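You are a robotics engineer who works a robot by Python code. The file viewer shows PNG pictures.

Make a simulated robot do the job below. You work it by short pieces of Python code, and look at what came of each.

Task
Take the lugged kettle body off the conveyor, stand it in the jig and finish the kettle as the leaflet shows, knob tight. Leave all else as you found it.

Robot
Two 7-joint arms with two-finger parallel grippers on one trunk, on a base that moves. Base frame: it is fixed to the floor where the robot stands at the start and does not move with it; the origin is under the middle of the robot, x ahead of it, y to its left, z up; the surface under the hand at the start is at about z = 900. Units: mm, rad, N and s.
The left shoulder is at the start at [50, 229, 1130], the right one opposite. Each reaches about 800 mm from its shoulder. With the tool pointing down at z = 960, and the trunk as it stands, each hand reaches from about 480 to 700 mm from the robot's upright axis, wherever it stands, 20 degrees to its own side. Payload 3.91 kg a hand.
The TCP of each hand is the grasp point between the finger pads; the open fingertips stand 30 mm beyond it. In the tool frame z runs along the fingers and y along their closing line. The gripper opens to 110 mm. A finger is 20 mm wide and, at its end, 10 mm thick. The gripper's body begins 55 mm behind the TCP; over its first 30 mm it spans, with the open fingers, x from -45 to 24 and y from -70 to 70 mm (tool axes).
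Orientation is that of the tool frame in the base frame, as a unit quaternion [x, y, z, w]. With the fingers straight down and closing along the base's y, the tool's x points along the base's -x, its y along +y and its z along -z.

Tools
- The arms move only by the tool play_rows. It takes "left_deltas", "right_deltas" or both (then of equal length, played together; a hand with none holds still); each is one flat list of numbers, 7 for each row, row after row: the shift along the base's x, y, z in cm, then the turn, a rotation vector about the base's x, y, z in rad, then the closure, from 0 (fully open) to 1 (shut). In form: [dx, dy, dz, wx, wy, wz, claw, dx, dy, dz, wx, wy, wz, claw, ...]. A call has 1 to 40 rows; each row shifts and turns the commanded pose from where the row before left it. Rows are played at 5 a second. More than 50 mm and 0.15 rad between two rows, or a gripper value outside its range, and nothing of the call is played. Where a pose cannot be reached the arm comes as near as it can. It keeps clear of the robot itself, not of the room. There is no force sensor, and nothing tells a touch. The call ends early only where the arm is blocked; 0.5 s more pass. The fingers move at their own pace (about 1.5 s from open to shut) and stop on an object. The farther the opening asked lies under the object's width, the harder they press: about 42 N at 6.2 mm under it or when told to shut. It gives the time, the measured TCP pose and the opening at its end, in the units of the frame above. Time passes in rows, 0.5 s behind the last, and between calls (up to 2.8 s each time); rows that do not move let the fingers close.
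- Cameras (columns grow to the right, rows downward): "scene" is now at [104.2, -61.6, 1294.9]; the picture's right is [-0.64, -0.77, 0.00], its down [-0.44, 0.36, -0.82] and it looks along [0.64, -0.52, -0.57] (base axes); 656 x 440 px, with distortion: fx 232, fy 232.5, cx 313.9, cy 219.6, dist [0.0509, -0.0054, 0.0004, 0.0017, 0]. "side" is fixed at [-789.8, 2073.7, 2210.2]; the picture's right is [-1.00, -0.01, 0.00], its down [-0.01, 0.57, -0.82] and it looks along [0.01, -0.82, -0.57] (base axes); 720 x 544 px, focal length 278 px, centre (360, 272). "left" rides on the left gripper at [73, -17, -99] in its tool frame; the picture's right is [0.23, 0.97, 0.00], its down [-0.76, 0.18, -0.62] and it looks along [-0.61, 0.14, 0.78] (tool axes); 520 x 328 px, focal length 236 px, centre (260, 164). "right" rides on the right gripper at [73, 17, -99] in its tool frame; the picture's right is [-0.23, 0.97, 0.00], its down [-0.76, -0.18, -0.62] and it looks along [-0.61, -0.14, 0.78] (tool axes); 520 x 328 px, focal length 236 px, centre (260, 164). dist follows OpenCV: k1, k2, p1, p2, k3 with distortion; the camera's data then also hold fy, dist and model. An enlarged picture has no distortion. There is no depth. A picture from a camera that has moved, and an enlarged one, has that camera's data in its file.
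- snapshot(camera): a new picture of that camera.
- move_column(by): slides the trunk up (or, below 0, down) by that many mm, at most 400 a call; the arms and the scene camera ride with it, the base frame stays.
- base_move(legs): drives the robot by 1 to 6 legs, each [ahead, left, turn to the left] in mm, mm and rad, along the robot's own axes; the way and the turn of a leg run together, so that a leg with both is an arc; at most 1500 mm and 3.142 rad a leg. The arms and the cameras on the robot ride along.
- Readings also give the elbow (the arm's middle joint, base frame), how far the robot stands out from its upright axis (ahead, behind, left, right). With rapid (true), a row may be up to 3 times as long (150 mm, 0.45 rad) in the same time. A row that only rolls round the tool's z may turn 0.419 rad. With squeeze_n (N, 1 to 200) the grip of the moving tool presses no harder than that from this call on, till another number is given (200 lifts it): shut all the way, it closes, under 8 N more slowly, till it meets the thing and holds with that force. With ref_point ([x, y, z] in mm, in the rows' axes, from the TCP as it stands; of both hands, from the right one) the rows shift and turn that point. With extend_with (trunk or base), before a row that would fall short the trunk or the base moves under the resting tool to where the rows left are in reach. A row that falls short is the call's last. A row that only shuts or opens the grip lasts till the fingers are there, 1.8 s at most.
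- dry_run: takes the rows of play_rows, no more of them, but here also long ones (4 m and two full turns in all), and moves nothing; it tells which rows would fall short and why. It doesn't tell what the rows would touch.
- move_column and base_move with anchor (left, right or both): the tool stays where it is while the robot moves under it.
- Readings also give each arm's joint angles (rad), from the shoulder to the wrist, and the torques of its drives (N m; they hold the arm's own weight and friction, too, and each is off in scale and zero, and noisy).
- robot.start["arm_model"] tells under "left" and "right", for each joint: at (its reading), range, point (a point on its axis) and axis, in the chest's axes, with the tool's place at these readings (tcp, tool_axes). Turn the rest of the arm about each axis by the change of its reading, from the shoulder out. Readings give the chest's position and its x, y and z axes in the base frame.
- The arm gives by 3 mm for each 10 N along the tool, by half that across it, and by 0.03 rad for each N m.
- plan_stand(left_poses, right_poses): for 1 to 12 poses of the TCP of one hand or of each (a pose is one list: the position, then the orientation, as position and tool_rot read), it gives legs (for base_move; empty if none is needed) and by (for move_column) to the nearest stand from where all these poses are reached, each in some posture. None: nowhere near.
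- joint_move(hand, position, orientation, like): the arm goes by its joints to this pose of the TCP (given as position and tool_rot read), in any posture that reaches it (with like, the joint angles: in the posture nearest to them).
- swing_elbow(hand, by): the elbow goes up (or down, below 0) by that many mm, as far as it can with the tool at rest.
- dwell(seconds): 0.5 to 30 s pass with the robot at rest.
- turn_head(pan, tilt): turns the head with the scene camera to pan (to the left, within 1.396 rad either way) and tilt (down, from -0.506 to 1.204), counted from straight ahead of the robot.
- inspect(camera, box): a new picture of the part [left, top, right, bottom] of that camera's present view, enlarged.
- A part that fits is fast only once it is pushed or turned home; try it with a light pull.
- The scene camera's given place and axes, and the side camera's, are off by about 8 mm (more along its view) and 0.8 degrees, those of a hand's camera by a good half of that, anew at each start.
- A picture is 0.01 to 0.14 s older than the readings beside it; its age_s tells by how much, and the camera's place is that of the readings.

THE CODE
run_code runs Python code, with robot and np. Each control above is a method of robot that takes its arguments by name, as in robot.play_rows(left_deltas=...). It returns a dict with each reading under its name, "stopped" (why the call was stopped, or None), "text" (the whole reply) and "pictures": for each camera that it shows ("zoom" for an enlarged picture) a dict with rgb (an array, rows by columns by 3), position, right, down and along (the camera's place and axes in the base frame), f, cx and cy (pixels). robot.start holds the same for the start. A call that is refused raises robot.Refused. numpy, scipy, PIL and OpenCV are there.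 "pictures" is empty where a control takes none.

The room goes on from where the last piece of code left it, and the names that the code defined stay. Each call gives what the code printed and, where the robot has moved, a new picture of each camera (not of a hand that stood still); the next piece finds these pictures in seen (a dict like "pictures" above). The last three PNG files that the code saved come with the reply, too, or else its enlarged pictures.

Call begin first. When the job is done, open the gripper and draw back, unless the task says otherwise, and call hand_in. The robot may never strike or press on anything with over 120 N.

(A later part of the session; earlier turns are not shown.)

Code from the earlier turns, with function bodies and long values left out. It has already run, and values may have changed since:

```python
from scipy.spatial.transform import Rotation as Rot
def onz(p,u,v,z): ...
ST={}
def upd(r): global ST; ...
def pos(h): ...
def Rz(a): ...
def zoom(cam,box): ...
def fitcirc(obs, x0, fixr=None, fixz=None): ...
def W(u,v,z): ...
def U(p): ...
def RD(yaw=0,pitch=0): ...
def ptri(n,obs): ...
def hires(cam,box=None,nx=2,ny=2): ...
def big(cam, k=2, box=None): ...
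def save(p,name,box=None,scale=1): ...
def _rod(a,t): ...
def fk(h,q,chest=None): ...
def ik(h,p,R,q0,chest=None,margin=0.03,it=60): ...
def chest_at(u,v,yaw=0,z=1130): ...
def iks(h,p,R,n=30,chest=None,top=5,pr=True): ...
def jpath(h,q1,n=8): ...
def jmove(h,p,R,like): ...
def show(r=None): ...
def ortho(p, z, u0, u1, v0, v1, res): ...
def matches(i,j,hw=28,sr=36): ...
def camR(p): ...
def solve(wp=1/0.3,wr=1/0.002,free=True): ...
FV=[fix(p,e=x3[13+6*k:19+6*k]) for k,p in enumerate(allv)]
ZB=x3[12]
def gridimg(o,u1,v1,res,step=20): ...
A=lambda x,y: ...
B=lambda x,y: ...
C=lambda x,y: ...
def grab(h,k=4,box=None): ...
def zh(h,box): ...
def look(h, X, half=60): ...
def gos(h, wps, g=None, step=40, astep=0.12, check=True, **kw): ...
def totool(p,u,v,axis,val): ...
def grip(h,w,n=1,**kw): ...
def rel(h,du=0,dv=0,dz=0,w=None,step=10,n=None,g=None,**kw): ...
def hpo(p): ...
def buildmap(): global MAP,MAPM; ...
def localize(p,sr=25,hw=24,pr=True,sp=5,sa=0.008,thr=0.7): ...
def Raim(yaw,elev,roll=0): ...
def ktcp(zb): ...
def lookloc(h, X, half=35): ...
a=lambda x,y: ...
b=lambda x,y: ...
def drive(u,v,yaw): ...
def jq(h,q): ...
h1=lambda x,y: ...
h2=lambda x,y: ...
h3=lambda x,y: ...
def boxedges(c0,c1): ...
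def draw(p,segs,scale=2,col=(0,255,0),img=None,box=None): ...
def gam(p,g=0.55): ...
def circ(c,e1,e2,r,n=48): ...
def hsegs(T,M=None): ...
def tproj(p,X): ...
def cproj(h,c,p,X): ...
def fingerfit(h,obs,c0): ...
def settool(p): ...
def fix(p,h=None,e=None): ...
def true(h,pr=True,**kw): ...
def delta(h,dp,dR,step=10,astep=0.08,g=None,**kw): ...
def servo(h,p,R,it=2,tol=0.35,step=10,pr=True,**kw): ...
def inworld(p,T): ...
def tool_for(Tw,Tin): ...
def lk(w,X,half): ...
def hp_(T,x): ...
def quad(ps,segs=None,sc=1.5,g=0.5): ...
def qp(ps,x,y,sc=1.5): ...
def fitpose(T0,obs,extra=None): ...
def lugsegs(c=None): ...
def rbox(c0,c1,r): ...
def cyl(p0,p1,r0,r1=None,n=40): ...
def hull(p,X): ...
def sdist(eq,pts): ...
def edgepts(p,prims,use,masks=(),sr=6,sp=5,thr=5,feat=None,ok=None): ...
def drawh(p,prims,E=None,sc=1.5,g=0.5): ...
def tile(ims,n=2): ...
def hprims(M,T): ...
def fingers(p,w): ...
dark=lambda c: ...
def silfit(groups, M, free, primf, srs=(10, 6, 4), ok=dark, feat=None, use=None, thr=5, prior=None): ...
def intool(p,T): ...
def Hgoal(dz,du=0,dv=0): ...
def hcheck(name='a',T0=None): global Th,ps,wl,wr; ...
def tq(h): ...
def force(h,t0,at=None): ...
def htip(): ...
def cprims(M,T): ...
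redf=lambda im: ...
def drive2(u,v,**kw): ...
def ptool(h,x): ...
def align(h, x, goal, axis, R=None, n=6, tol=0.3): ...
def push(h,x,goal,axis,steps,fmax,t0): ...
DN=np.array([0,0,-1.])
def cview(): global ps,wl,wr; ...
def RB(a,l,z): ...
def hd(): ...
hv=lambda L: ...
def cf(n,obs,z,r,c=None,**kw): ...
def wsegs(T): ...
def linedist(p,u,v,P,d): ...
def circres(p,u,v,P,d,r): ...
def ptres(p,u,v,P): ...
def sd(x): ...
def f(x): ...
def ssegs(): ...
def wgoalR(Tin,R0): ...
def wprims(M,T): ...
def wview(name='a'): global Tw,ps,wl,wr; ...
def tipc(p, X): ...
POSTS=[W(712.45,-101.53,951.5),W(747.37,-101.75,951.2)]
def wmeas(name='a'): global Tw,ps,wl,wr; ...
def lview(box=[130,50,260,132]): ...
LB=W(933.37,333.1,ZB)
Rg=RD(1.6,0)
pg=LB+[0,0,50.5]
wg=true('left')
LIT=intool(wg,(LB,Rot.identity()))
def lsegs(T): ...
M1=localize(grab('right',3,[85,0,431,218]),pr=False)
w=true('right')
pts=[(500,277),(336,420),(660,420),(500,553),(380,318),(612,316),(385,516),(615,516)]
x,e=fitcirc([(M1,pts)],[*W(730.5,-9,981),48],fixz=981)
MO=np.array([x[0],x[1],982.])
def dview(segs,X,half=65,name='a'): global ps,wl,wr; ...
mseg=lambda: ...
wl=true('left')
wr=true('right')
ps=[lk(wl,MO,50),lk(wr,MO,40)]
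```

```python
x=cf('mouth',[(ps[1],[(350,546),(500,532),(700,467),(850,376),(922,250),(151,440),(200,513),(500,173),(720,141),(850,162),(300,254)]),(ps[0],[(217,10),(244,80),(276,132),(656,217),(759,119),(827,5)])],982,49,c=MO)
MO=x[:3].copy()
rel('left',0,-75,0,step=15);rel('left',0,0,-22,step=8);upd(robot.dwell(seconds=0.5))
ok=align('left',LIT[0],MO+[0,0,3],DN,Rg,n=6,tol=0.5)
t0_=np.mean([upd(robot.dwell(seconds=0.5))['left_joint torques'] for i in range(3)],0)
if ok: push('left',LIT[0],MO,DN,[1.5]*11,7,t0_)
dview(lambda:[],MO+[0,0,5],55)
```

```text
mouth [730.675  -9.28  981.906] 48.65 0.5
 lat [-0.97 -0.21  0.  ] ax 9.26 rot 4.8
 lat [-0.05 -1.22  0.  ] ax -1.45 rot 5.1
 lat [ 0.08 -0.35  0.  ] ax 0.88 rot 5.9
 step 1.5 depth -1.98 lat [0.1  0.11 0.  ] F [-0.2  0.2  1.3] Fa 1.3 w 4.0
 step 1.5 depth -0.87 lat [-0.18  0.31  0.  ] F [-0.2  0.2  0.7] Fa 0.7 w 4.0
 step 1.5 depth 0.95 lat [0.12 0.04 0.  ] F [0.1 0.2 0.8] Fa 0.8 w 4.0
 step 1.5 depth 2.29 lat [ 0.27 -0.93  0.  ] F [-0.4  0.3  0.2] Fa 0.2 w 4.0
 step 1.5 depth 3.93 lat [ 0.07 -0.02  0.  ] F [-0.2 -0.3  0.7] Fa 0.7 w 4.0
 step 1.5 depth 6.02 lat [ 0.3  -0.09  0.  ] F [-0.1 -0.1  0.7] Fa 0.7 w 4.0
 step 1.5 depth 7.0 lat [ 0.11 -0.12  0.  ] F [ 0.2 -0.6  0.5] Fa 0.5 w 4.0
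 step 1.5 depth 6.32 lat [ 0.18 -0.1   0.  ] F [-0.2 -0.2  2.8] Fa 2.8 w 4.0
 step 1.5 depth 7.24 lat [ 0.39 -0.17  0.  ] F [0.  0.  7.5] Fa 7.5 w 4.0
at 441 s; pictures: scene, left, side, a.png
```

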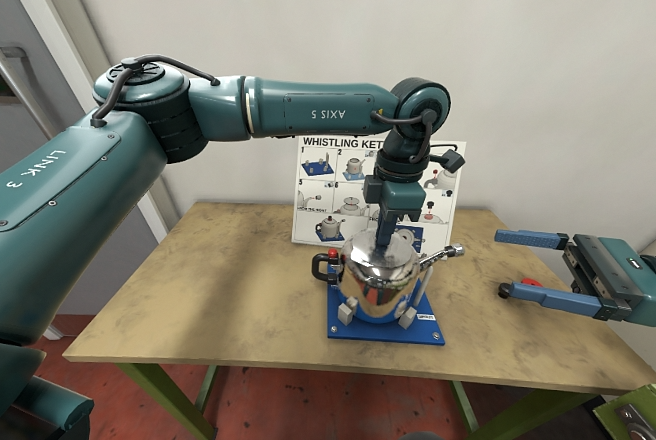

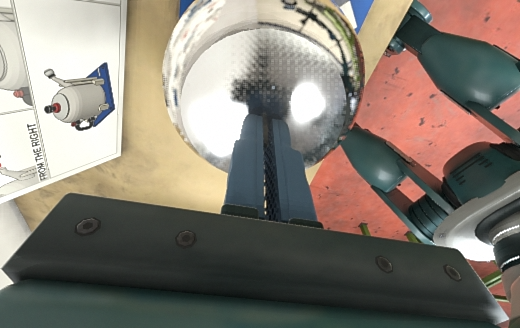

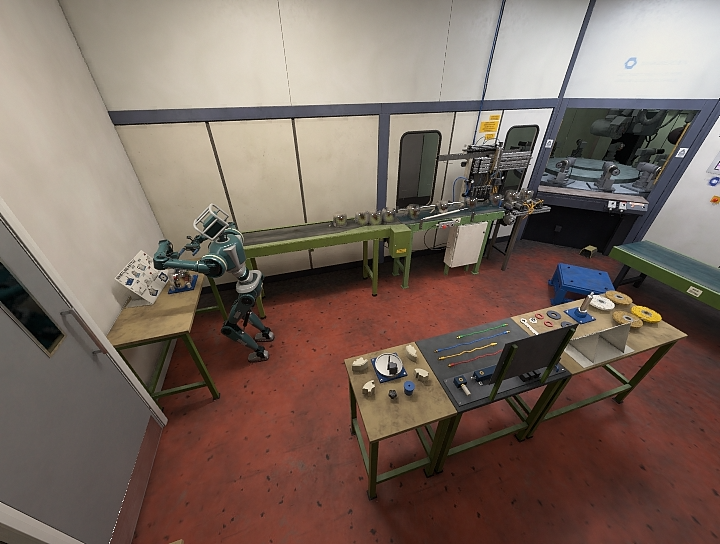

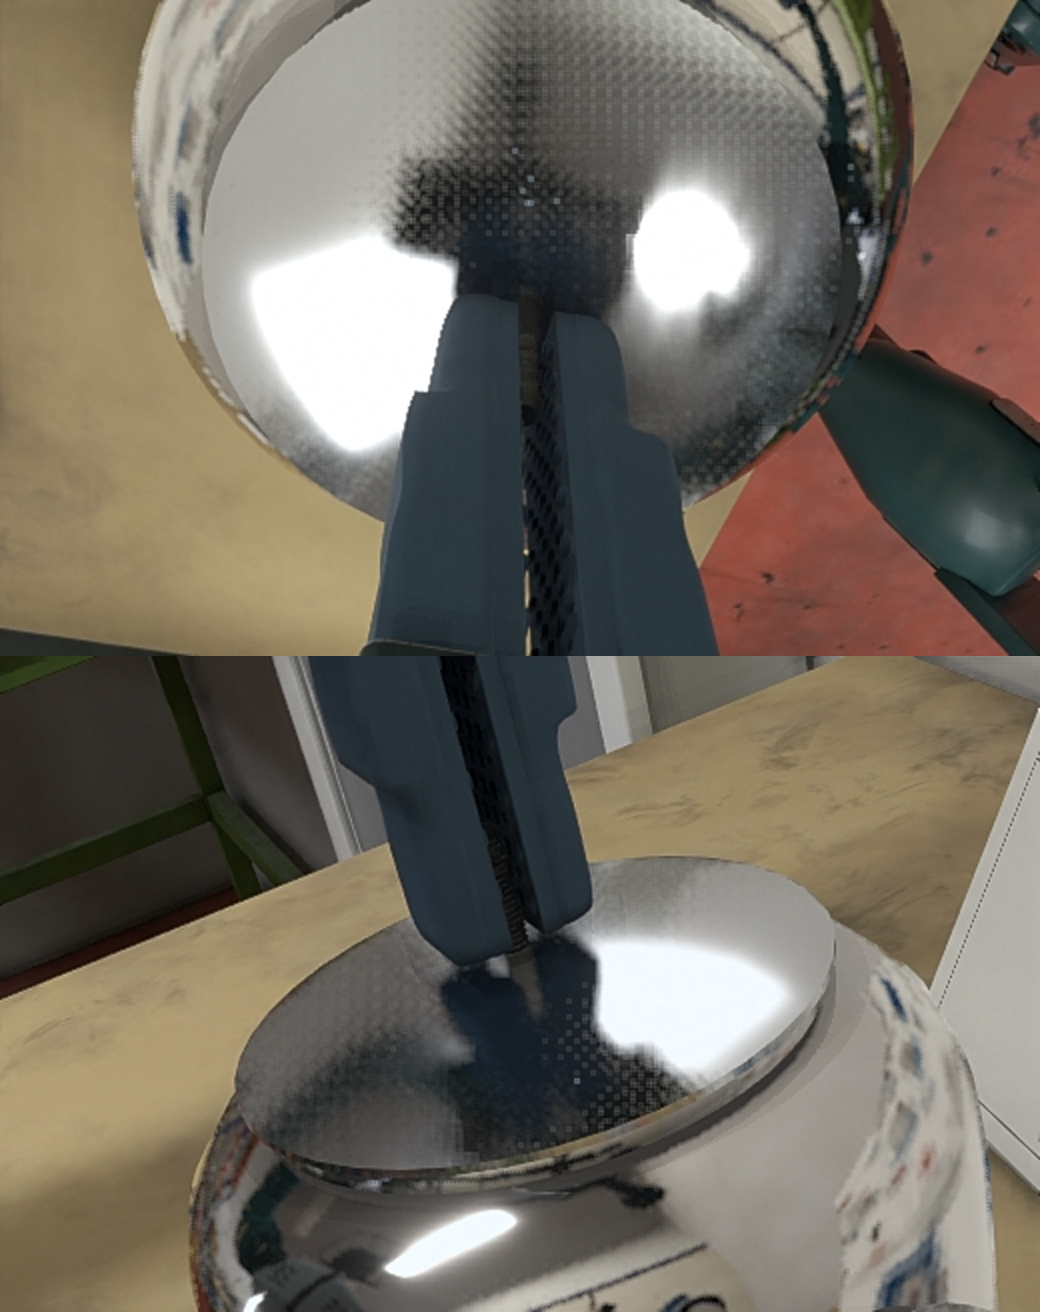

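```python
push('left',LIT[0],MO,DN,[1.5]*5,19,t0_)
print('pull')
ax,fa=push('left',LIT[0],MO,DN,[-2.5,-2.5,-2],40,t0_)
a0=lk(wr,MO,55)
for i in range(6):
    ax,fa=push('left',LIT[0],MO,DN,[-1.3],40,t0_)
    if ax<4.5 or fa<-8: break
a1=lk(wr,MO,55);save(np.vstack([a0['rgb'],a1['rgb']]),'a',scale=2)
```

```text
step 1.5 depth 7.49 lat [ 0.26 -0.16  0.  ] F [-0.1  1.   9.9] Fa 9.9 w 4.0
 step 1.5 depth 7.65 lat [ 0.42 -0.3   0.  ] F [ 0.4 -0.2 13.2] Fa 13.2 w 4.0
 step 1.5 depth 7.53 lat [ 0.23 -0.23  0.  ] F [ 0.3 -0.1 15.3] Fa 15.3 w 4.0
 step 1.5 depth 7.43 lat [ 0.27 -0.5   0.  ] F [-0.7 -0.3 16.1] Fa 16.1 w 4.0
 step 1.5 depth 7.22 lat [ 0.18 -0.38  0.  ] F [-1.2  0.7 20.7] Fa 20.7 w 4.0
pull
 step -2.5 depth 7.7 lat [ 0.26 -0.23  0.  ] F [-1.5  1.5 15.6] Fa 15.6 w 4.0
 step -2.5 depth 7.27 lat [ 0.17 -0.65  0.  ] F [-1.3  0.3 11.6] Fa 11.6 w 4.0
 step -2 depth 6.82 lat [-0.07 -1.03  0.  ] F [-1.2 -1.   6.3] Fa 6.3 w 4.0
 step -1.3 depth 7.06 lat [ 0.2  -1.32  0.  ] F [-0.8 -1.9  3.8] Fa 3.8 w 4.0
 step -1.3 depth 7.04 lat [ 0.23 -1.16  0.  ] F [-0.9 -2.   1.7] Fa 1.7 w 4.0
 step -1.3 depth 6.35 lat [ 0.24 -0.39  0.  ] F [-1.5 -0.5  0.4] Fa 0.4 w 4.0
 step -1.3 depth 7.08 lat [ 0.67 -0.64  0.  ] F [-0.3 -0.6 -2.1] Fa -2.1 w 4.0
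 step -1.3 depth 7.27 lat [ 0.49 -0.78  0.  ] F [-0.2 -0.6 -4.6] Fa -4.6 w 4.0
 step -1.3 depth 3.55 lat [ 1.6 -0.9  0. ] F [-0.4 -0.  -3.8] Fa -3.8 w 4.0
at 447 s; pictures: scene, side, a.png
```

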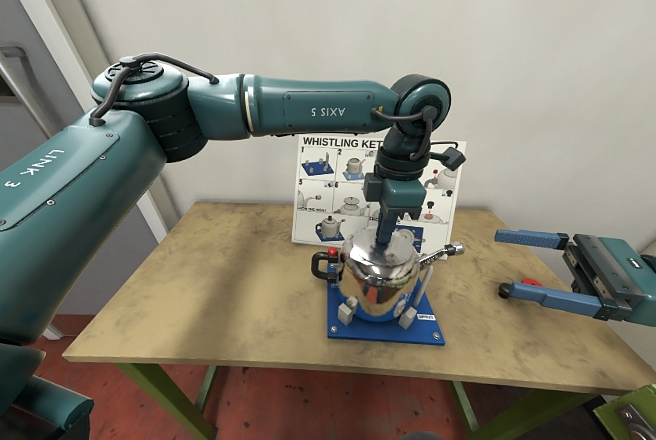

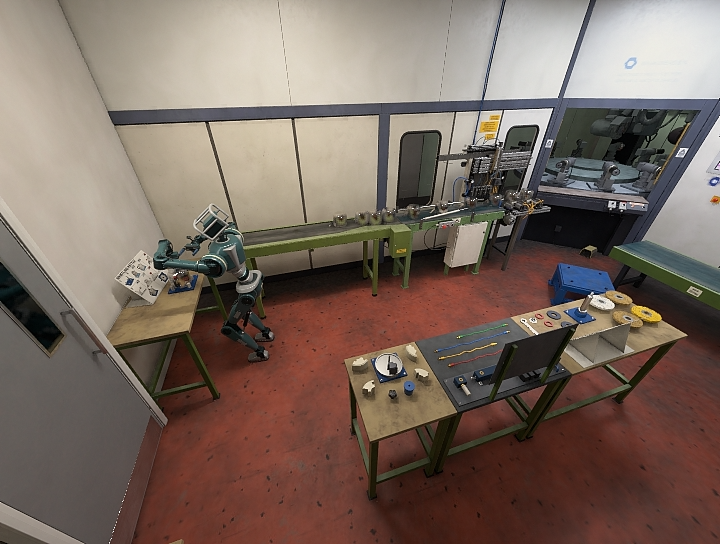

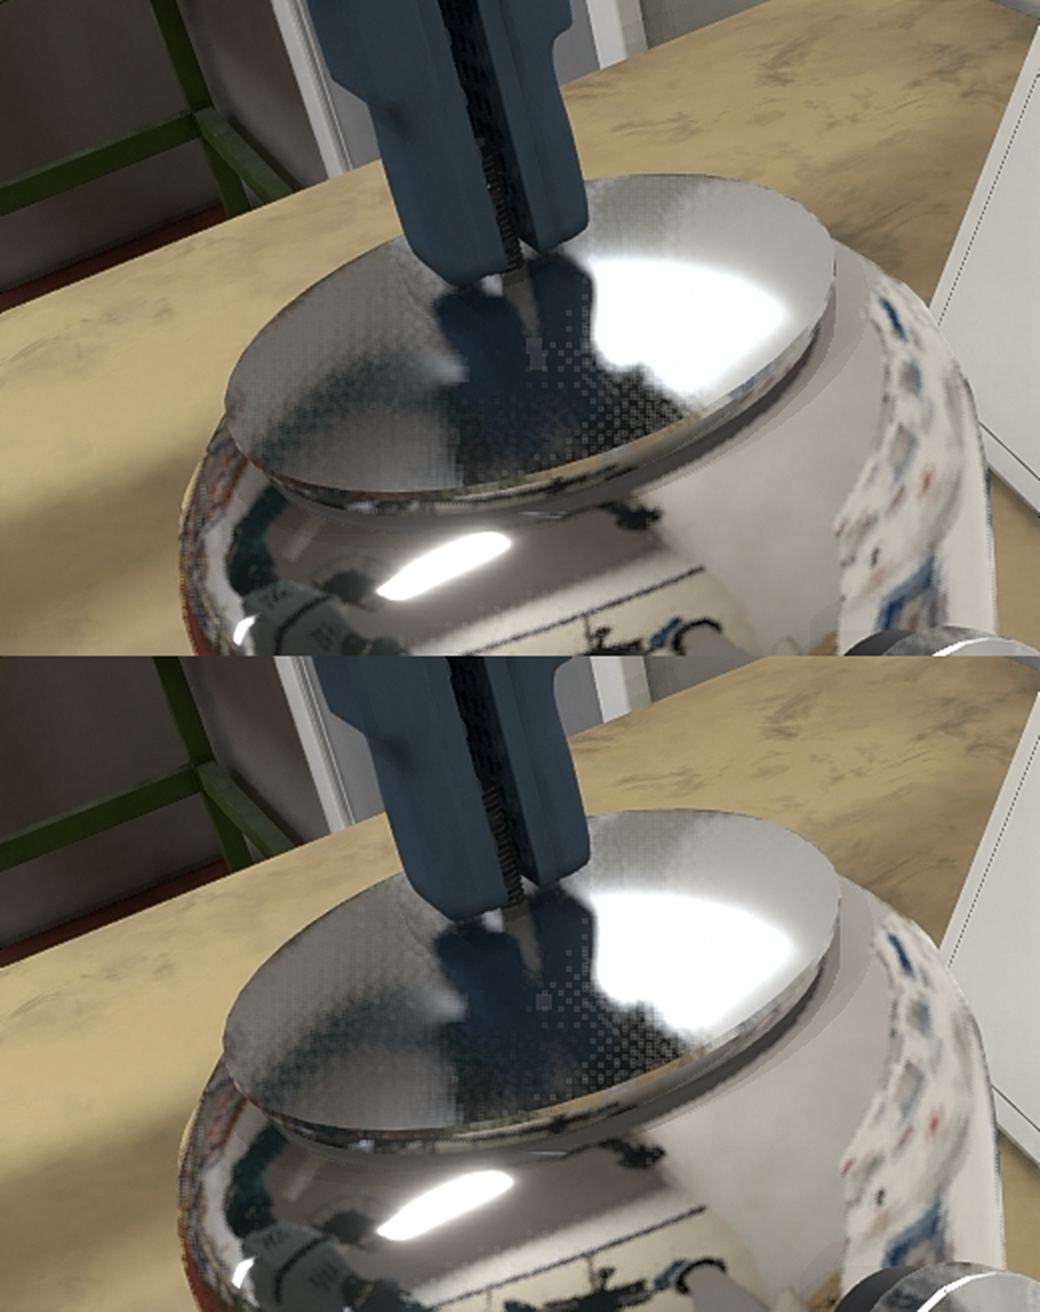

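```python
for i in range(6):
    ax,fa=push('left',LIT[0],MO,DN,[1.3],40,t0_)
    if fa>1.5 and ax>6.3: break
grip('left',30);rel('left',dz=50,step=8);upd(robot.dwell(seconds=0.6))
wl=true('left');wr=true('right');STD=MO+[0,0,30.3]
S_a=lk(wl,STD-[0,0,10],20);S_b=lk(wr,STD-[0,0,10],20)
save(np.vstack([S_a['rgb'],S_b['rgb']]),'a',scale=2)
gos('left',[(W(720,130,1090),RD(1.6,-0.3)),(W(700,190,1040),Raim(-1.4,0.15))],g=0,step=25)
gos('right',[(W(680,-280,1060),Raim(1.3,0.9)),(W(760,-350,960),RD(-1.75,0))],step=25);upd(robot.dwell(seconds=0.6));show()
wr=true('right');D1=lk(wr,W(790,-394,827),28);N1=lk(wr,W(760,-315,838),28)
save(np.vstack([D1['rgb'],N1['rgb']]),'b',scale=2)
```

```text
step 1.3 depth 5.11 lat [0.6  0.59 0.  ] F [-0.4  0.2 -3.4] Fa -3.4 w 4.0
 step 1.3 depth 6.56 lat [0.57 0.22 0.  ] F [ 0.3  0.5 -1.7] Fa -1.7 w 4.0
 step 1.3 depth 6.85 lat [0.83 0.27 0.  ] F [ 0.5  0.3 -0.5] Fa -0.5 w 4.0
 step 1.3 depth 6.52 lat [0.3 0.1 0. ] F [1.2 0.8 2.9] Fa 2.9 w 4.0
loc n 101 shift [-0.44 -0.03 -0.11] rot mrad [1.4 1.2 1.2] res 0.074
loc n 203 shift [-0.76  0.71 -1.27] rot mrad [-0.7  0.7 -1.3] res 0.112
t 459.8 stopped None base room [278.014 103.176] -0.251 chest z 1131.6
left [ 699.2  190.  1039.2] w 109.8 x [ 0.021 -0.15   0.988] z [ 0.163 -0.975 -0.152] 
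    q [1.196, 1.552, -1.435, 2.248, -0.129, 0.443, -1.679] tq [6.82, 3.05, 6.14, 2.89, 0.52, 0.1, 0.06] elb [ 487.  604. 1124.]
right [ 760.6 -350.3  959.5] w 109.6 x [0.182 0.983 0.   ] z [-0.003  0.001 -1.   ] 
    q [1.735, 0.717, -1.815, 1.141, -1.401, 1.501, -1.234] tq [14.23, -0.7, 6.25, -1.04, 0.02, -0.03, 0.01] elb [ 459. -376. 1169.]
loc n 150 shift [0.45 1.3  0.83] rot mrad [-1.1  0.6 -0.8] res 0.047
at 460 s; pictures: scene, right, left, side, a.png, b.png
```

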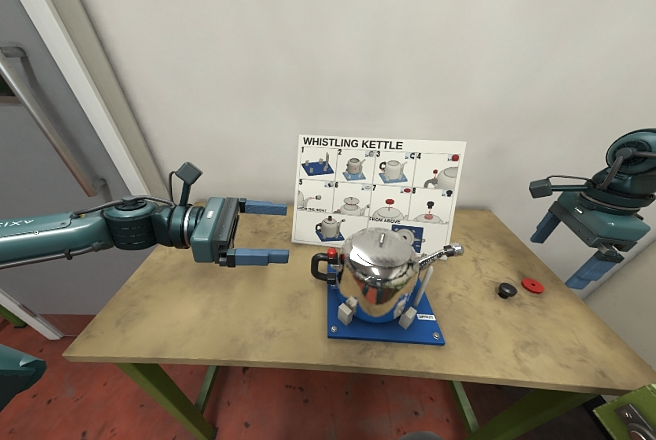

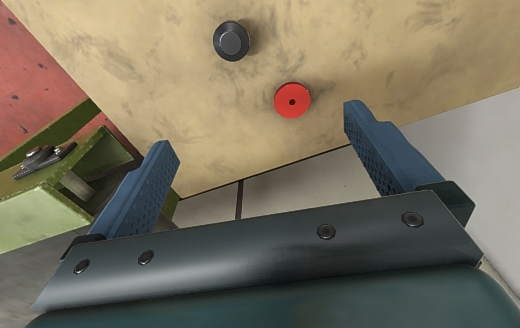

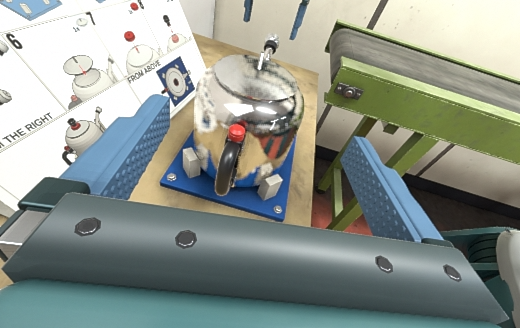

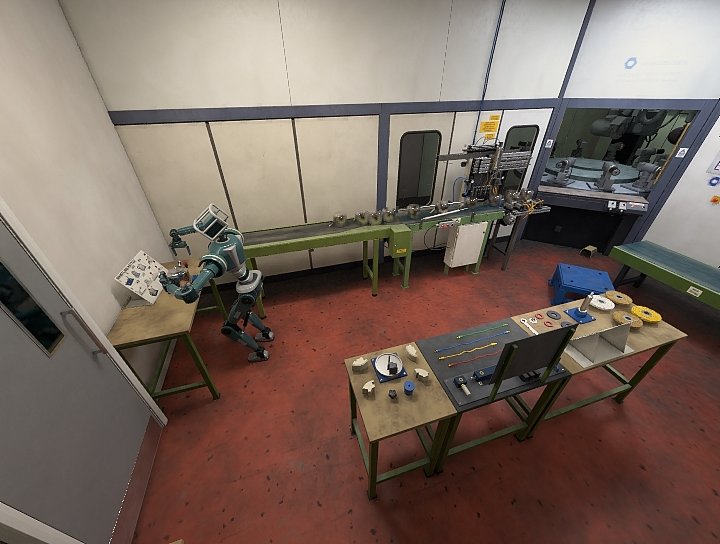

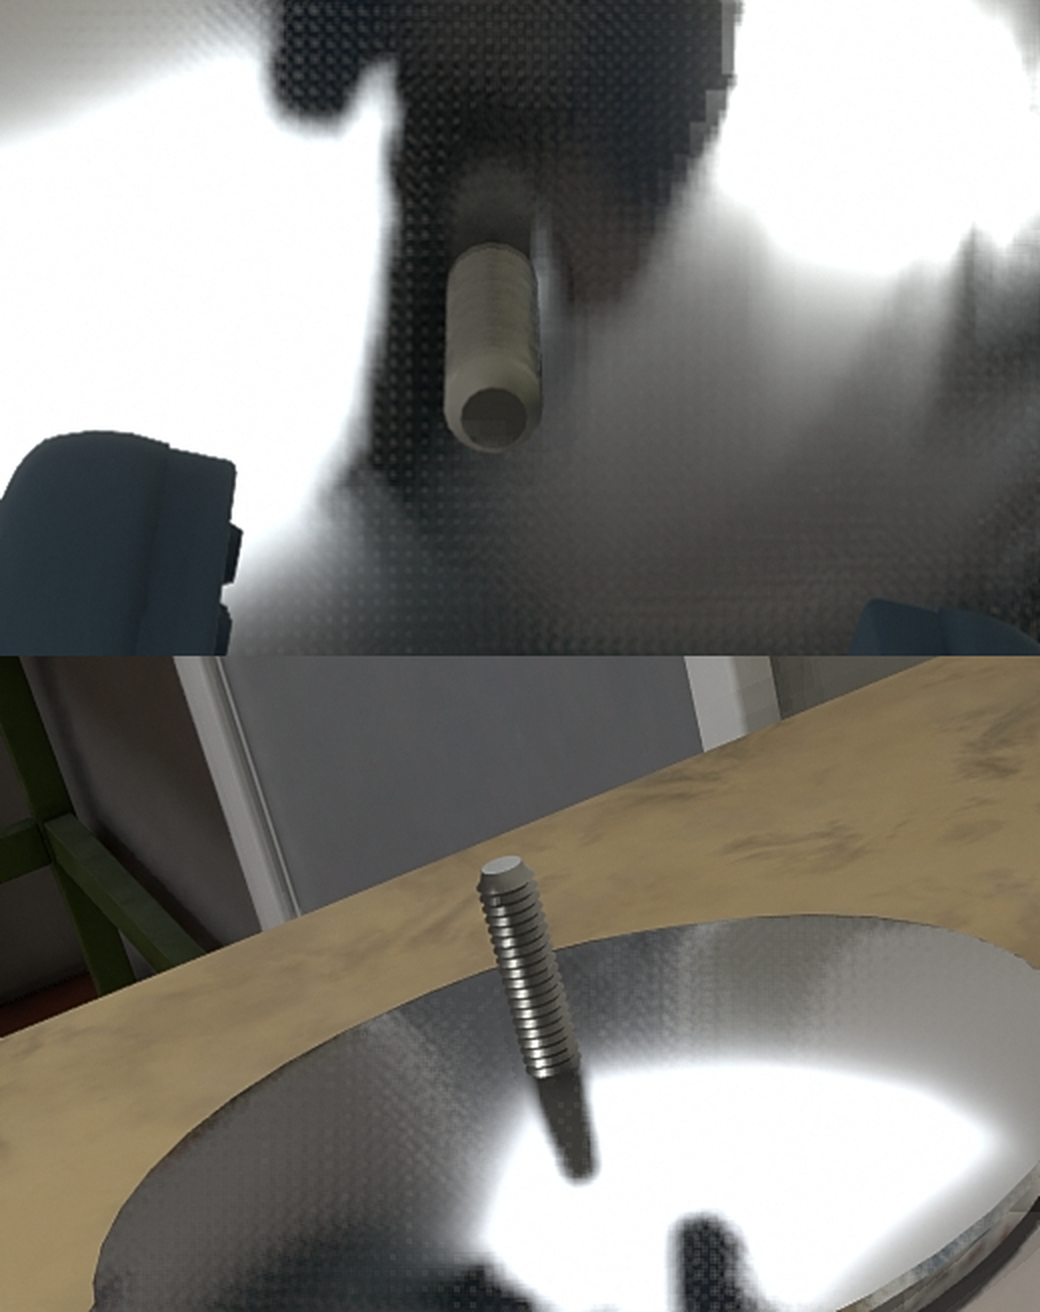

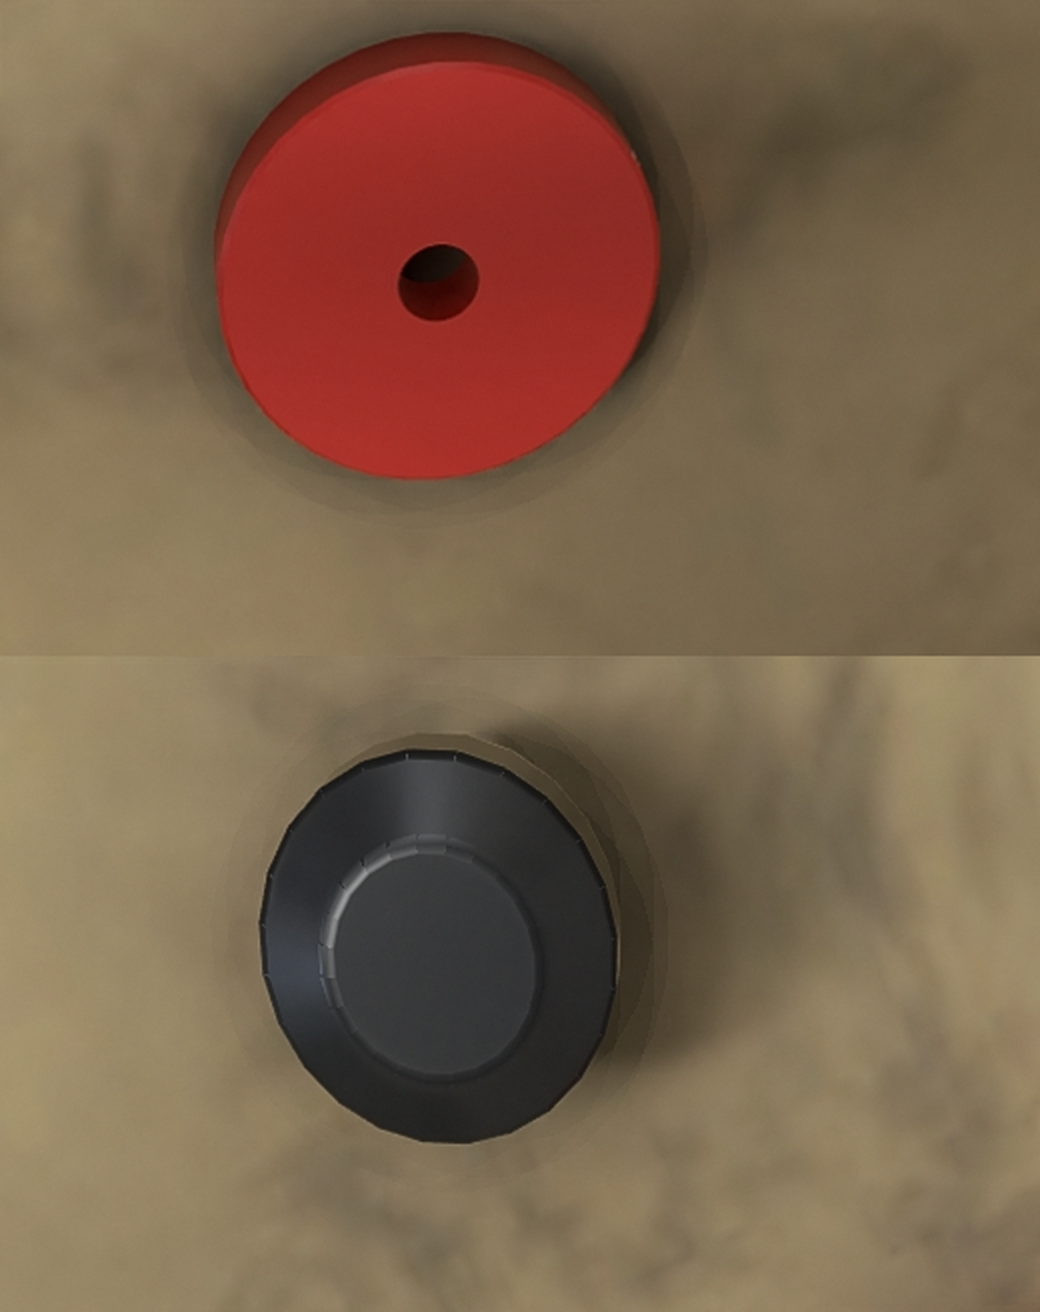

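```python
STD=ptri('stud top',[(S_a,494/2,417/2),(S_b,503/2,208/2)])
def dprims(M,T):
    P=[np.vstack([cyl([0,0,0.4],[0,0,M['h']-.4],M['r'],n=72),cyl([0,0,0],[0,0,M['h']],M['r']-.4,n=72)])]
    return [T[1].apply(X)+T[0] for X in P],[]
c=onz(D1,439/2,282/2,827.3);print(U(c),'hole dia',40*((c-D1['position'])@D1['along'])/D1['f'])
DM,Ts,EE=silfit([[(np.array([c[0],c[1],ZB]),Rot.identity()),[D1,FV[10],FV[15],FV[11]],[]]],dict(r=19.,h=7.),['r','h'],dprims,srs=(12,6,4),ok=None,feat=redf,prior=np.r_[.1,.1,.1,.1,3,30,30,30])
DB=Ts[0][0].copy();print(U(DB));DB[2]=ZB
Rg=RD(-1.57,0);pg=DB+[0,0,31.5]
gos('right',[(pg+[0,0,35],Rg)],g=1-56/110,step=20);upd(robot.dwell(seconds=0.5))
servo('right',pg+[0,0,12],Rg,it=1,step=6)
w=servo('right',pg,Rg,it=2,step=3,tol=0.5)
grip('right',0,squeeze_n=10);print(ST['right_width'])
grip('right',0,squeeze_n=200);print(ST['right_width'])
wg=true('right');DIT=intool(wg,(DB,Rot.identity()));print(DIT[0])
rel('right',dz=40,step=8);upd(robot.dwell(seconds=0.5))
def dsegs(T): return [T[1].apply(circ([0,0,h],[1,0,0],[0,1,0],r,72))+T[0] for h,r in((0,DM['r']),(DM['h'],DM['r']),(DM['h'],3.5))]
z=look('right',pos('right')+[0,0,-26],24);save(draw(z,dsegs(inworld(z,DIT)),2),'a')
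```

```text
stud top room [ 731.641   -7.742 1011.831] [0.2, 0.2]
[ 784.859 -385.508  827.3  ] hole dia 6.895490000210674
n 300 median 0.089 {'r': 19.02, 'h': 7.24}
[ 784.882 -385.217  820.627]
 err [  0.88   1.04 -24.22] mrad [-3.1  3.3  2.2] loc
 err [ 0.09 -1.15 -1.18] mrad [ 2.4 -3.5 -3. ] loc
 err [  0.09  -1.15 -13.19] mrad [ 2.4 -3.5 -2.9] loc
 err [-0.15 -0.12  0.66] mrad [ 2.2 -3.5 -3.1] loc
 err [ 0.08 -0.03 -0.51] mrad [ 2.1  5.6 -2.5] loc
37.3
36.5
loc n 73 shift [-0.83  1.4   1.12] rot mrad [ 1.3  0.3 -0.7] res 0.058
[-0.285 -0.134 31.953]
at 471 s; pictures: scene, right, side, a.png
```

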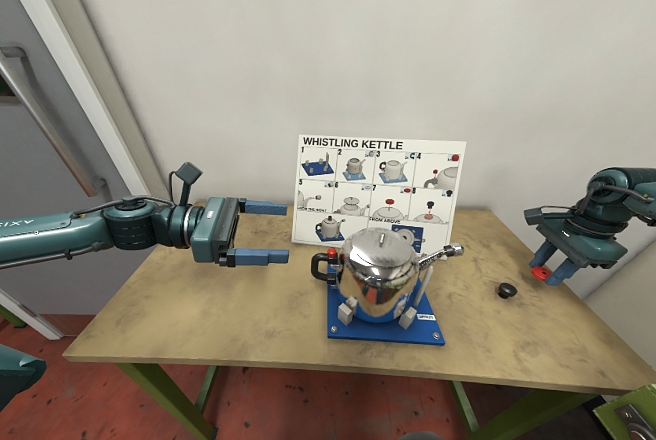

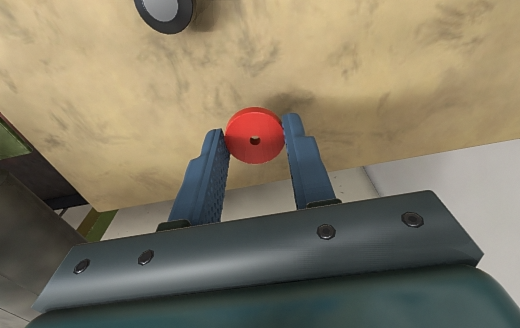

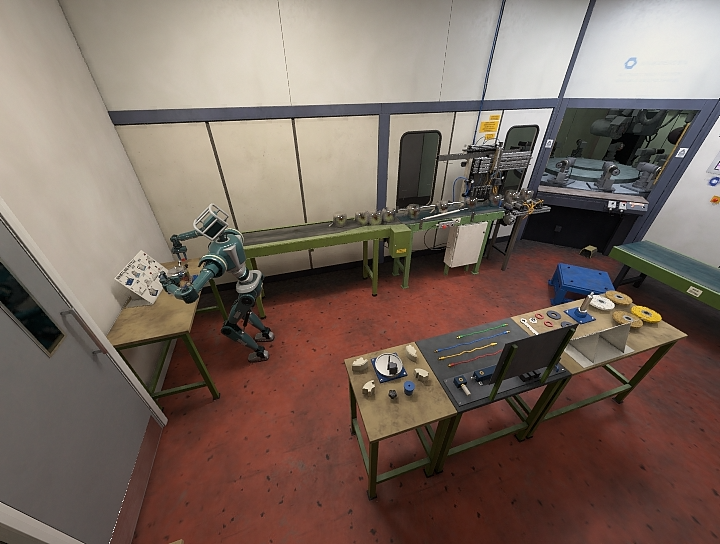

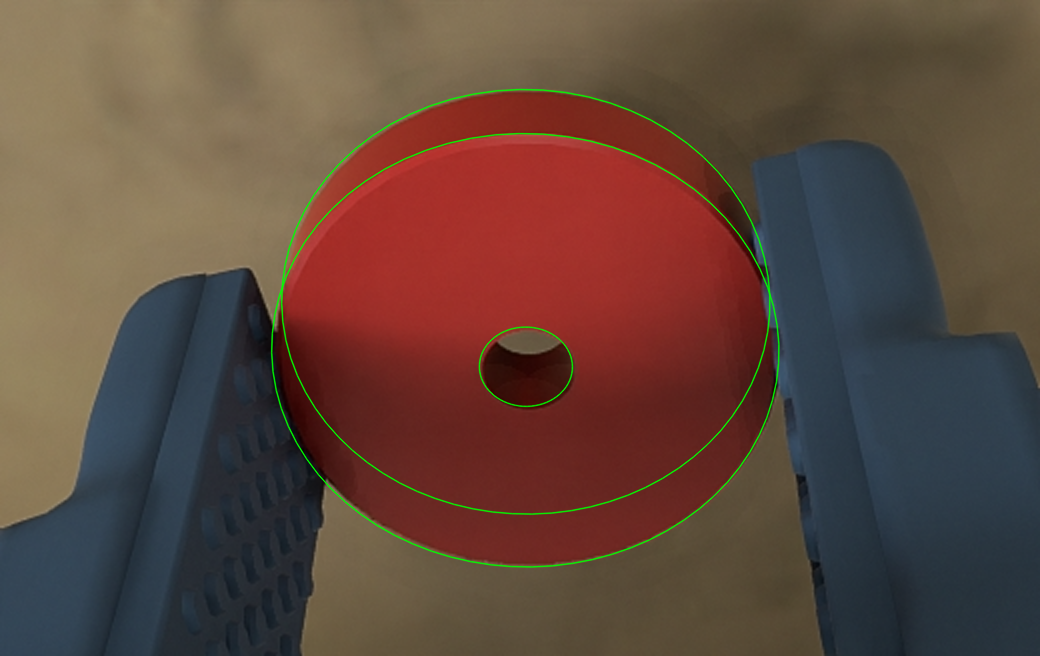

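```python
gos('right',[(W(760,-330,1080),Rg),(W(735,-120,1095),Rg),(STD+[0,0,32+40],Rg)],step=25);upd(robot.dwell(seconds=0.6));show()
stseg=lambda:[circ(STD,[1,0,0],[0,1,0],1.75),circ(STD-[0,0,1.5],[1,0,0],[0,1,0],2.65),circ(STD-[0,0,19.8],[1,0,0],[0,1,0],2.65)]
dview(lambda:stseg(),STD-[0,0,3],20)
```

```text
t 476.6 stopped None base room [278.014 103.176] -0.251 chest z 1131.5
left [ 699.3  190.1 1039.2] w 109.8 x [ 0.02  -0.15   0.988] z [ 0.157 -0.976 -0.152] 
    q [1.196, 1.552, -1.435, 2.25, -0.133, 0.443, -1.676] tq [6.71, 3.64, 6.08, 2.85, 0.5, 0.08, 0.08] elb [ 487.  604. 1124.]
right [ 730.8   -9.5 1082.5] w 36.5 x [0.001 1.    0.   ] z [ 0.  0. -1.] 
    q [1.965, 0.183, -1.665, 1.377, -1.185, 1.627, -0.632] tq [13.12, 1.75, 6.37, -2.15, -0.02, -0.03, 0.01] elb [ 539. -236. 1250.]
at 477 s; pictures: scene, right, side, a.png
```

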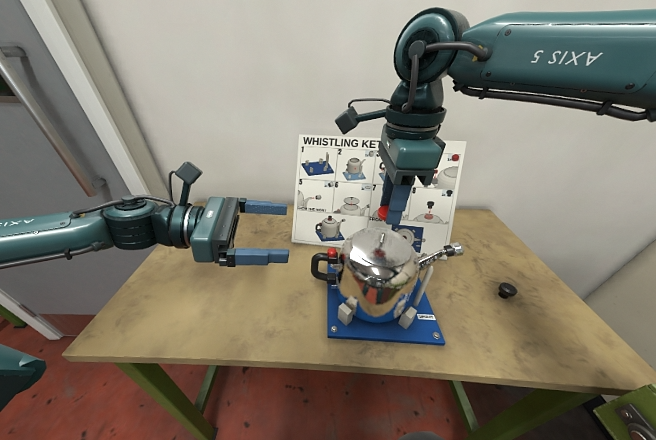

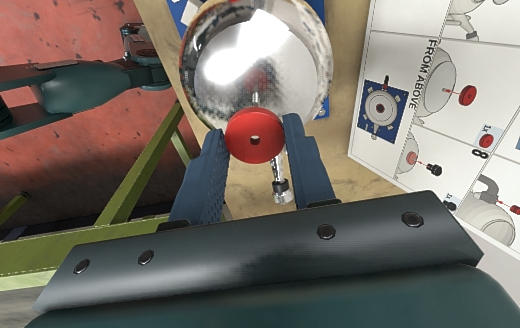

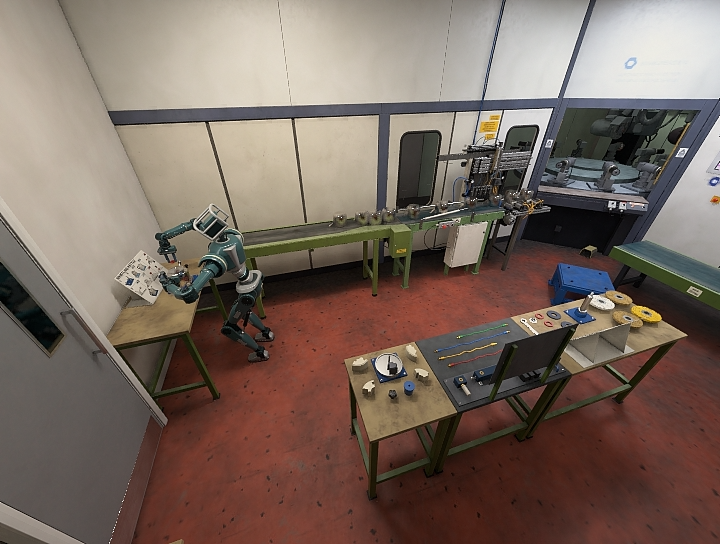

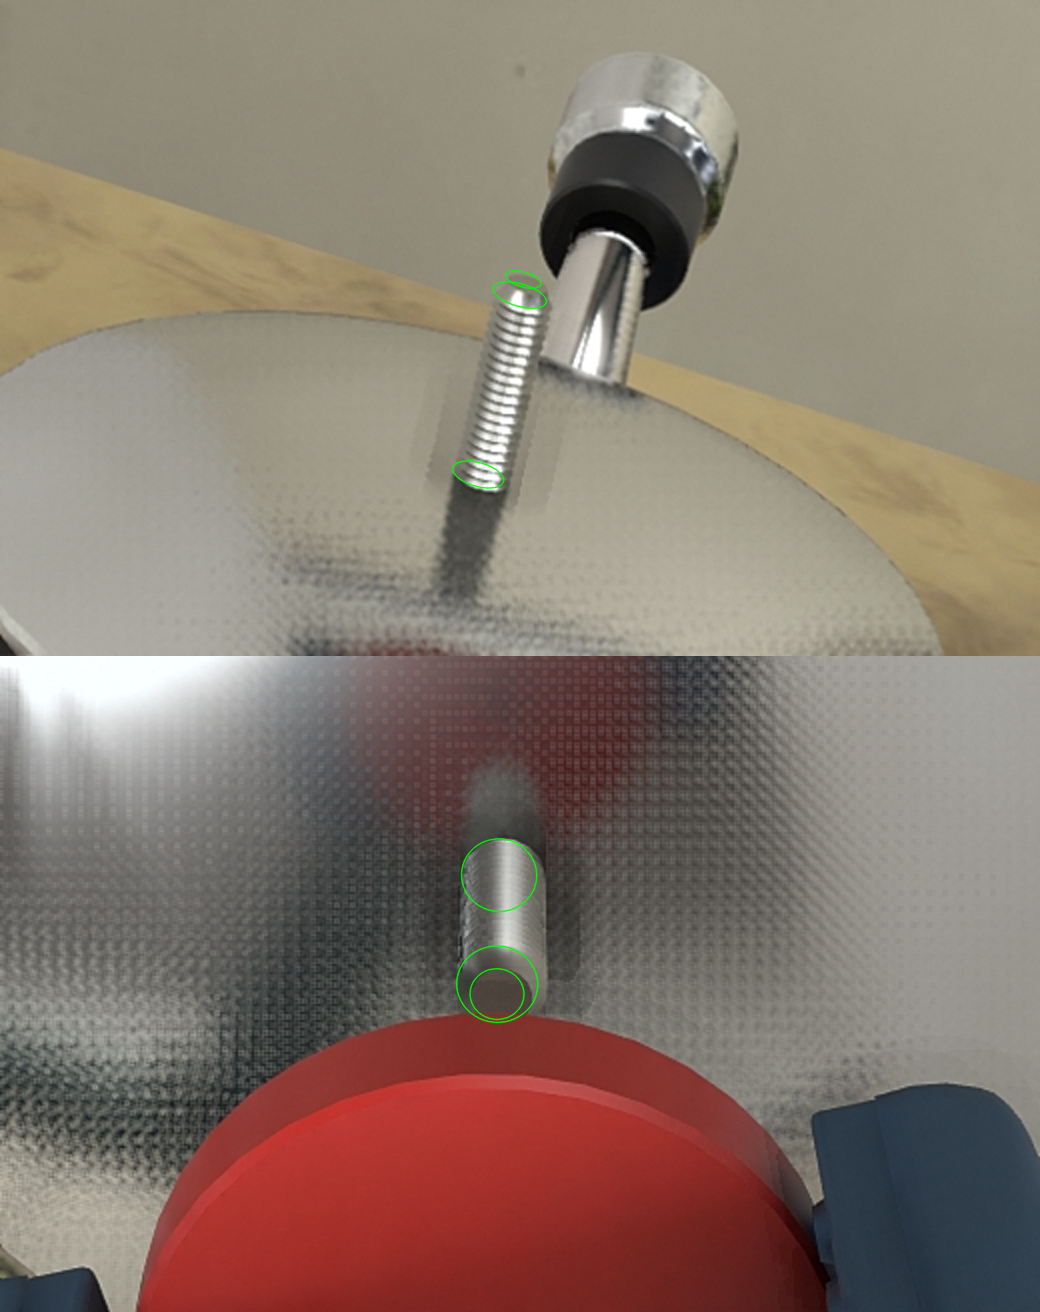

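```python
STD=ptri('stud top',[(S_a,494/2,417/2),(S_b,503/2,208/2),(ps[0],526/2,286/2),(ps[1],502/2,(997-656)/2)])
delta('right',DN*28,Rot.identity(),step=7);upd(robot.dwell(seconds=0.5))
align('right',DIT[0],STD+[0,0,6],DN,Rg,n=3,tol=0.6)
ok=align('right',DIT[0],STD+[0,0,2],DN,Rg,n=6,tol=0.4)
t0_=np.mean([upd(robot.dwell(seconds=0.5))['right_joint torques'] for i in range(3)],0)
if ok: push('right',DIT[0],STD,DN,[1.5]*3+[2]*10,3.5,t0_)
dview(lambda:[],STD-[0,0,10],25)
```

```text
stud top room [ 731.597   -7.787 1011.639] [0.2, 0.3, 0.5, 0.4]
 lat [0.6  0.06 0.  ] ax 6.26 rot 4.0
 lat [ 0.86 -0.17  0.  ] ax 0.1 rot 3.2
 lat [-0.2   0.07  0.  ] ax 0.76 rot 3.7
 lat [-0.12 -0.06  0.  ] ax 4.75 rot 3.5
 lat [-0.15  0.01  0.  ] ax -0.42 rot 3.8
 step 1.5 depth -0.42 lat [0.39 0.32 0.  ] F [-0.3 -0.2  1. ] Fa 1.0 w 36.5
 step 1.5 depth 0.64 lat [-0.04  0.36  0.  ] F [-0.3 -0.1  0.8] Fa 0.8 w 36.5
 step 1.5 depth 2.64 lat [-0.41  0.03  0.  ] F [ 0.4  0.  -0.3] Fa -0.3 w 36.5
 step 2 depth 3.76 lat [-0.45  0.21  0.  ] F [-0.2 -0.2  0.9] Fa 0.9 w 36.5
 step 2 depth 6.53 lat [-0.67  0.75  0.  ] F [-0.1 -0.2  0.7] Fa 0.7 w 36.5
 step 2 depth 9.21 lat [ 0.2  -0.04  0.  ] F [-0.4 -0.   0.4] Fa 0.4 w 36.5
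 step 2 depth 9.9 lat [-0.59 -0.46  0.  ] F [-0.  -0.1  0.1] Fa 0.1 w 36.5
 step 2 depth 11.53 lat [ 0.01 -0.6   0.  ] F [-0.3 -0.2  1.1] Fa 1.1 w 36.5
 step 2 depth 15.13 lat [ 0.09 -0.15  0.  ] F [0.1 0.3 0.1] Fa 0.1 w 36.5
 step 2 depth 16.16 lat [-0.84 -0.38  0.  ] F [-0.1 -0.2  0.5] Fa 0.5 w 36.5
 step 2 depth 18.2 lat [-0.48 -0.19  0.  ] F [-0.3 -0.2  1. ] Fa 1.0 w 36.5
localize: few matches 7
NOLOC
 step 2 depth 21.26 lat [-1.01  0.46  0.  ] F [-0.2 -0.2  2.7] Fa 2.7 w 36.5
 step 2 depth 18.81 lat [-0.11 -1.05  0.  ] F [-0.1 -0.4  7. ] Fa 7.0 w 36.5
at 491 s; pictures: scene, right, side, a.png
```

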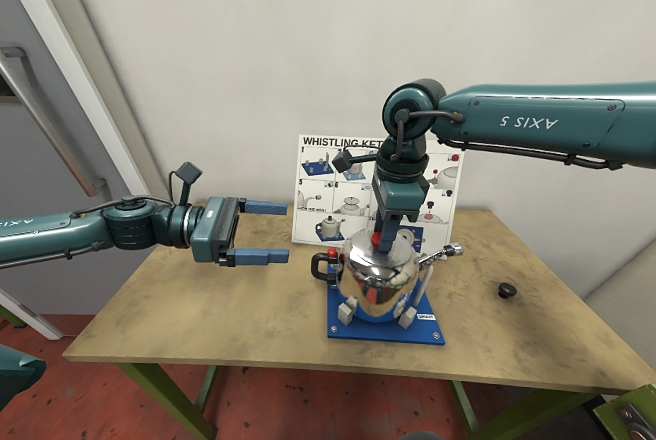

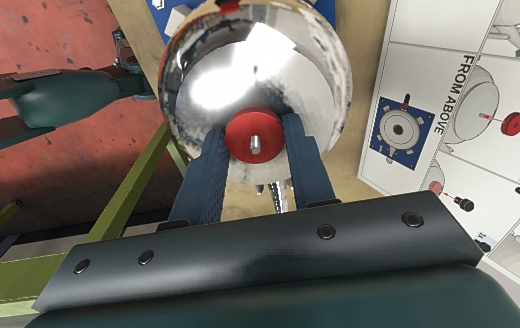

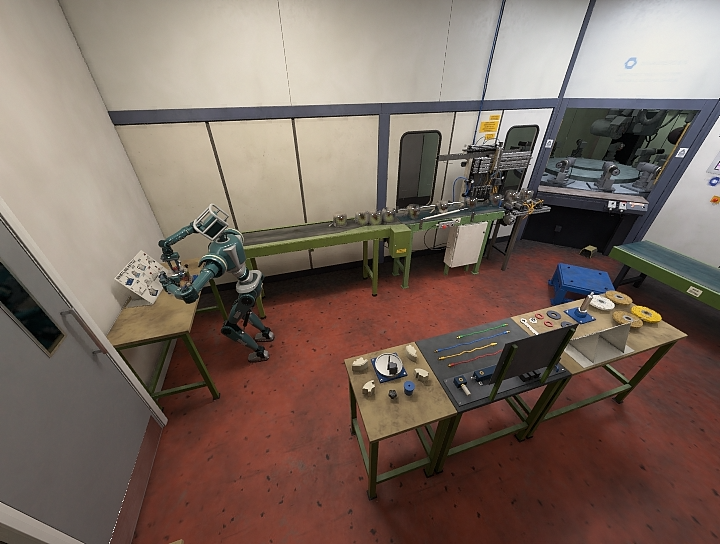

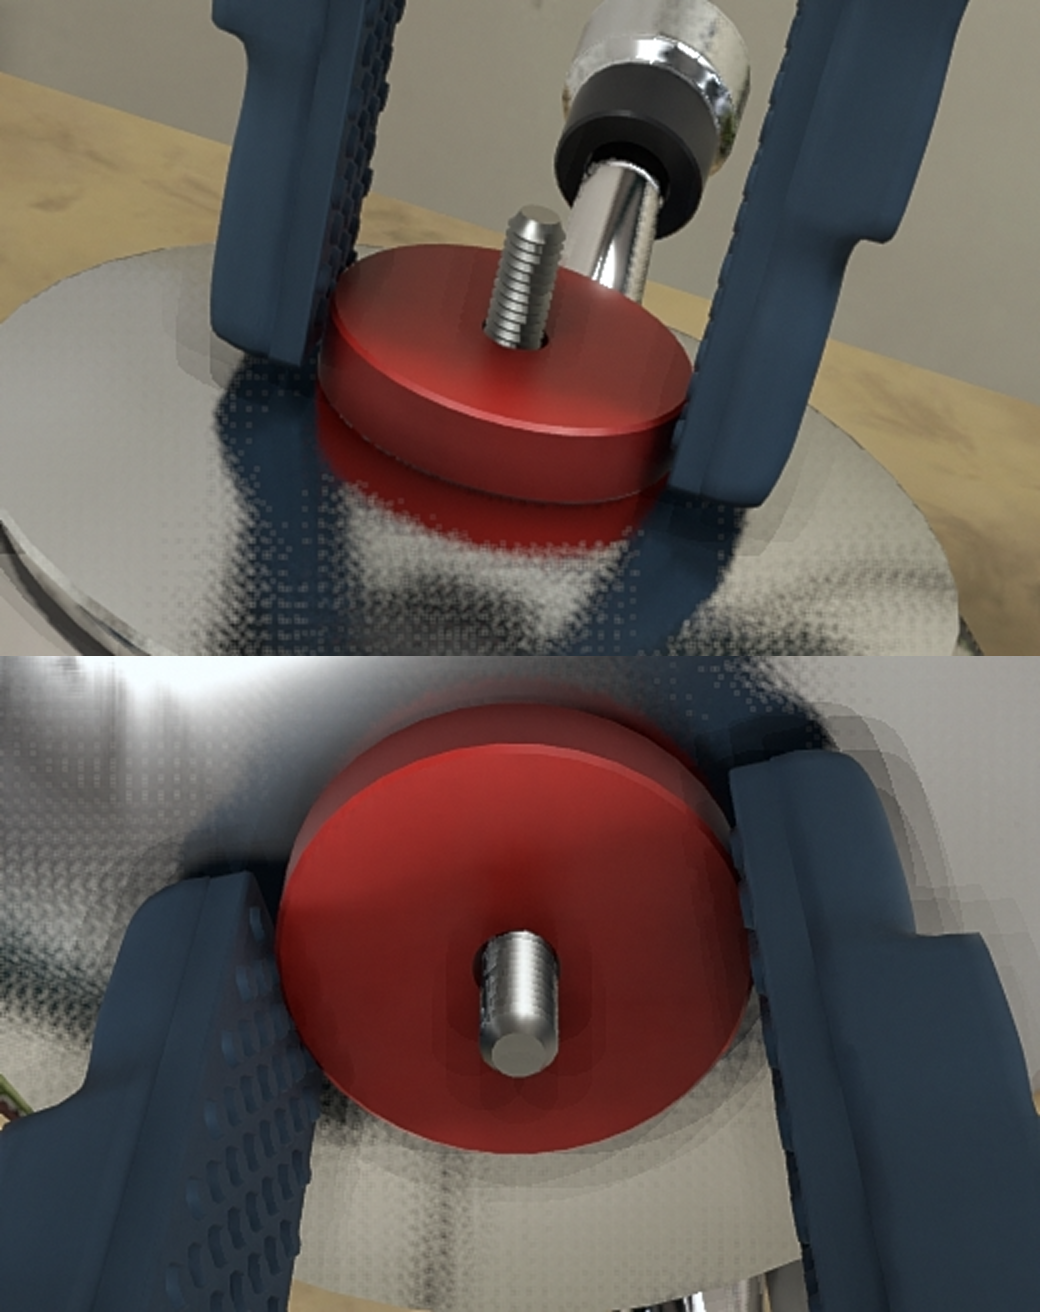

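```python
def fpush(h,steps,t0,fmax=99,fmin=-99,axis=DN):
    for d in steps:
        delta(h,axis*d,Rot.identity(),step=1.5);F=force(h,t0);fa=-F@U(axis);print(' step',d,'z',pos(h)[2],'F',F.round(1))
        if fa>fmax or fa<fmin: break
fpush('right',[1.5]*3,t0_,fmax=15)
a0=lk(wl,STD-[0,0,15],30)
fpush('right',[-2,-2,-1.5,-1.5,-1.5,-1.5],t0_,fmin=-3.5)
fpush('right',[-1.5],t0_)
a1=lk(wl,STD-[0,0,15],30);save(np.vstack([a0['rgb'],a1['rgb']]),'a',scale=2)
```

```text
step 1.5 z 1024.1 F [-0.6 -0.9  9.5]
 step 1.5 z 1024.1 F [-0.6 -1.2 13. ]
 step 1.5 z 1024.1 F [-1.  -1.3 16.8]
 step -2 z 1024.1 F [ 0.5 -0.3  9.2]
 step -2 z 1024.2 F [0.6 0.  4.9]
 step -1.5 z 1024.2 F [0.9 0.3 3.1]
 step -1.5 z 1024.2 F [0.8 0.5 1.4]
 step -1.5 z 1024.9 F [ 0.3 -0.1 -0.7]
 step -1.5 z 1026.7 F [ 0.3  0.1 -0.9]
 step -1.5 z 1028.9 F [ 0.3  0.  -0.4]
at 496 s; pictures: scene, right, side, a.png
```

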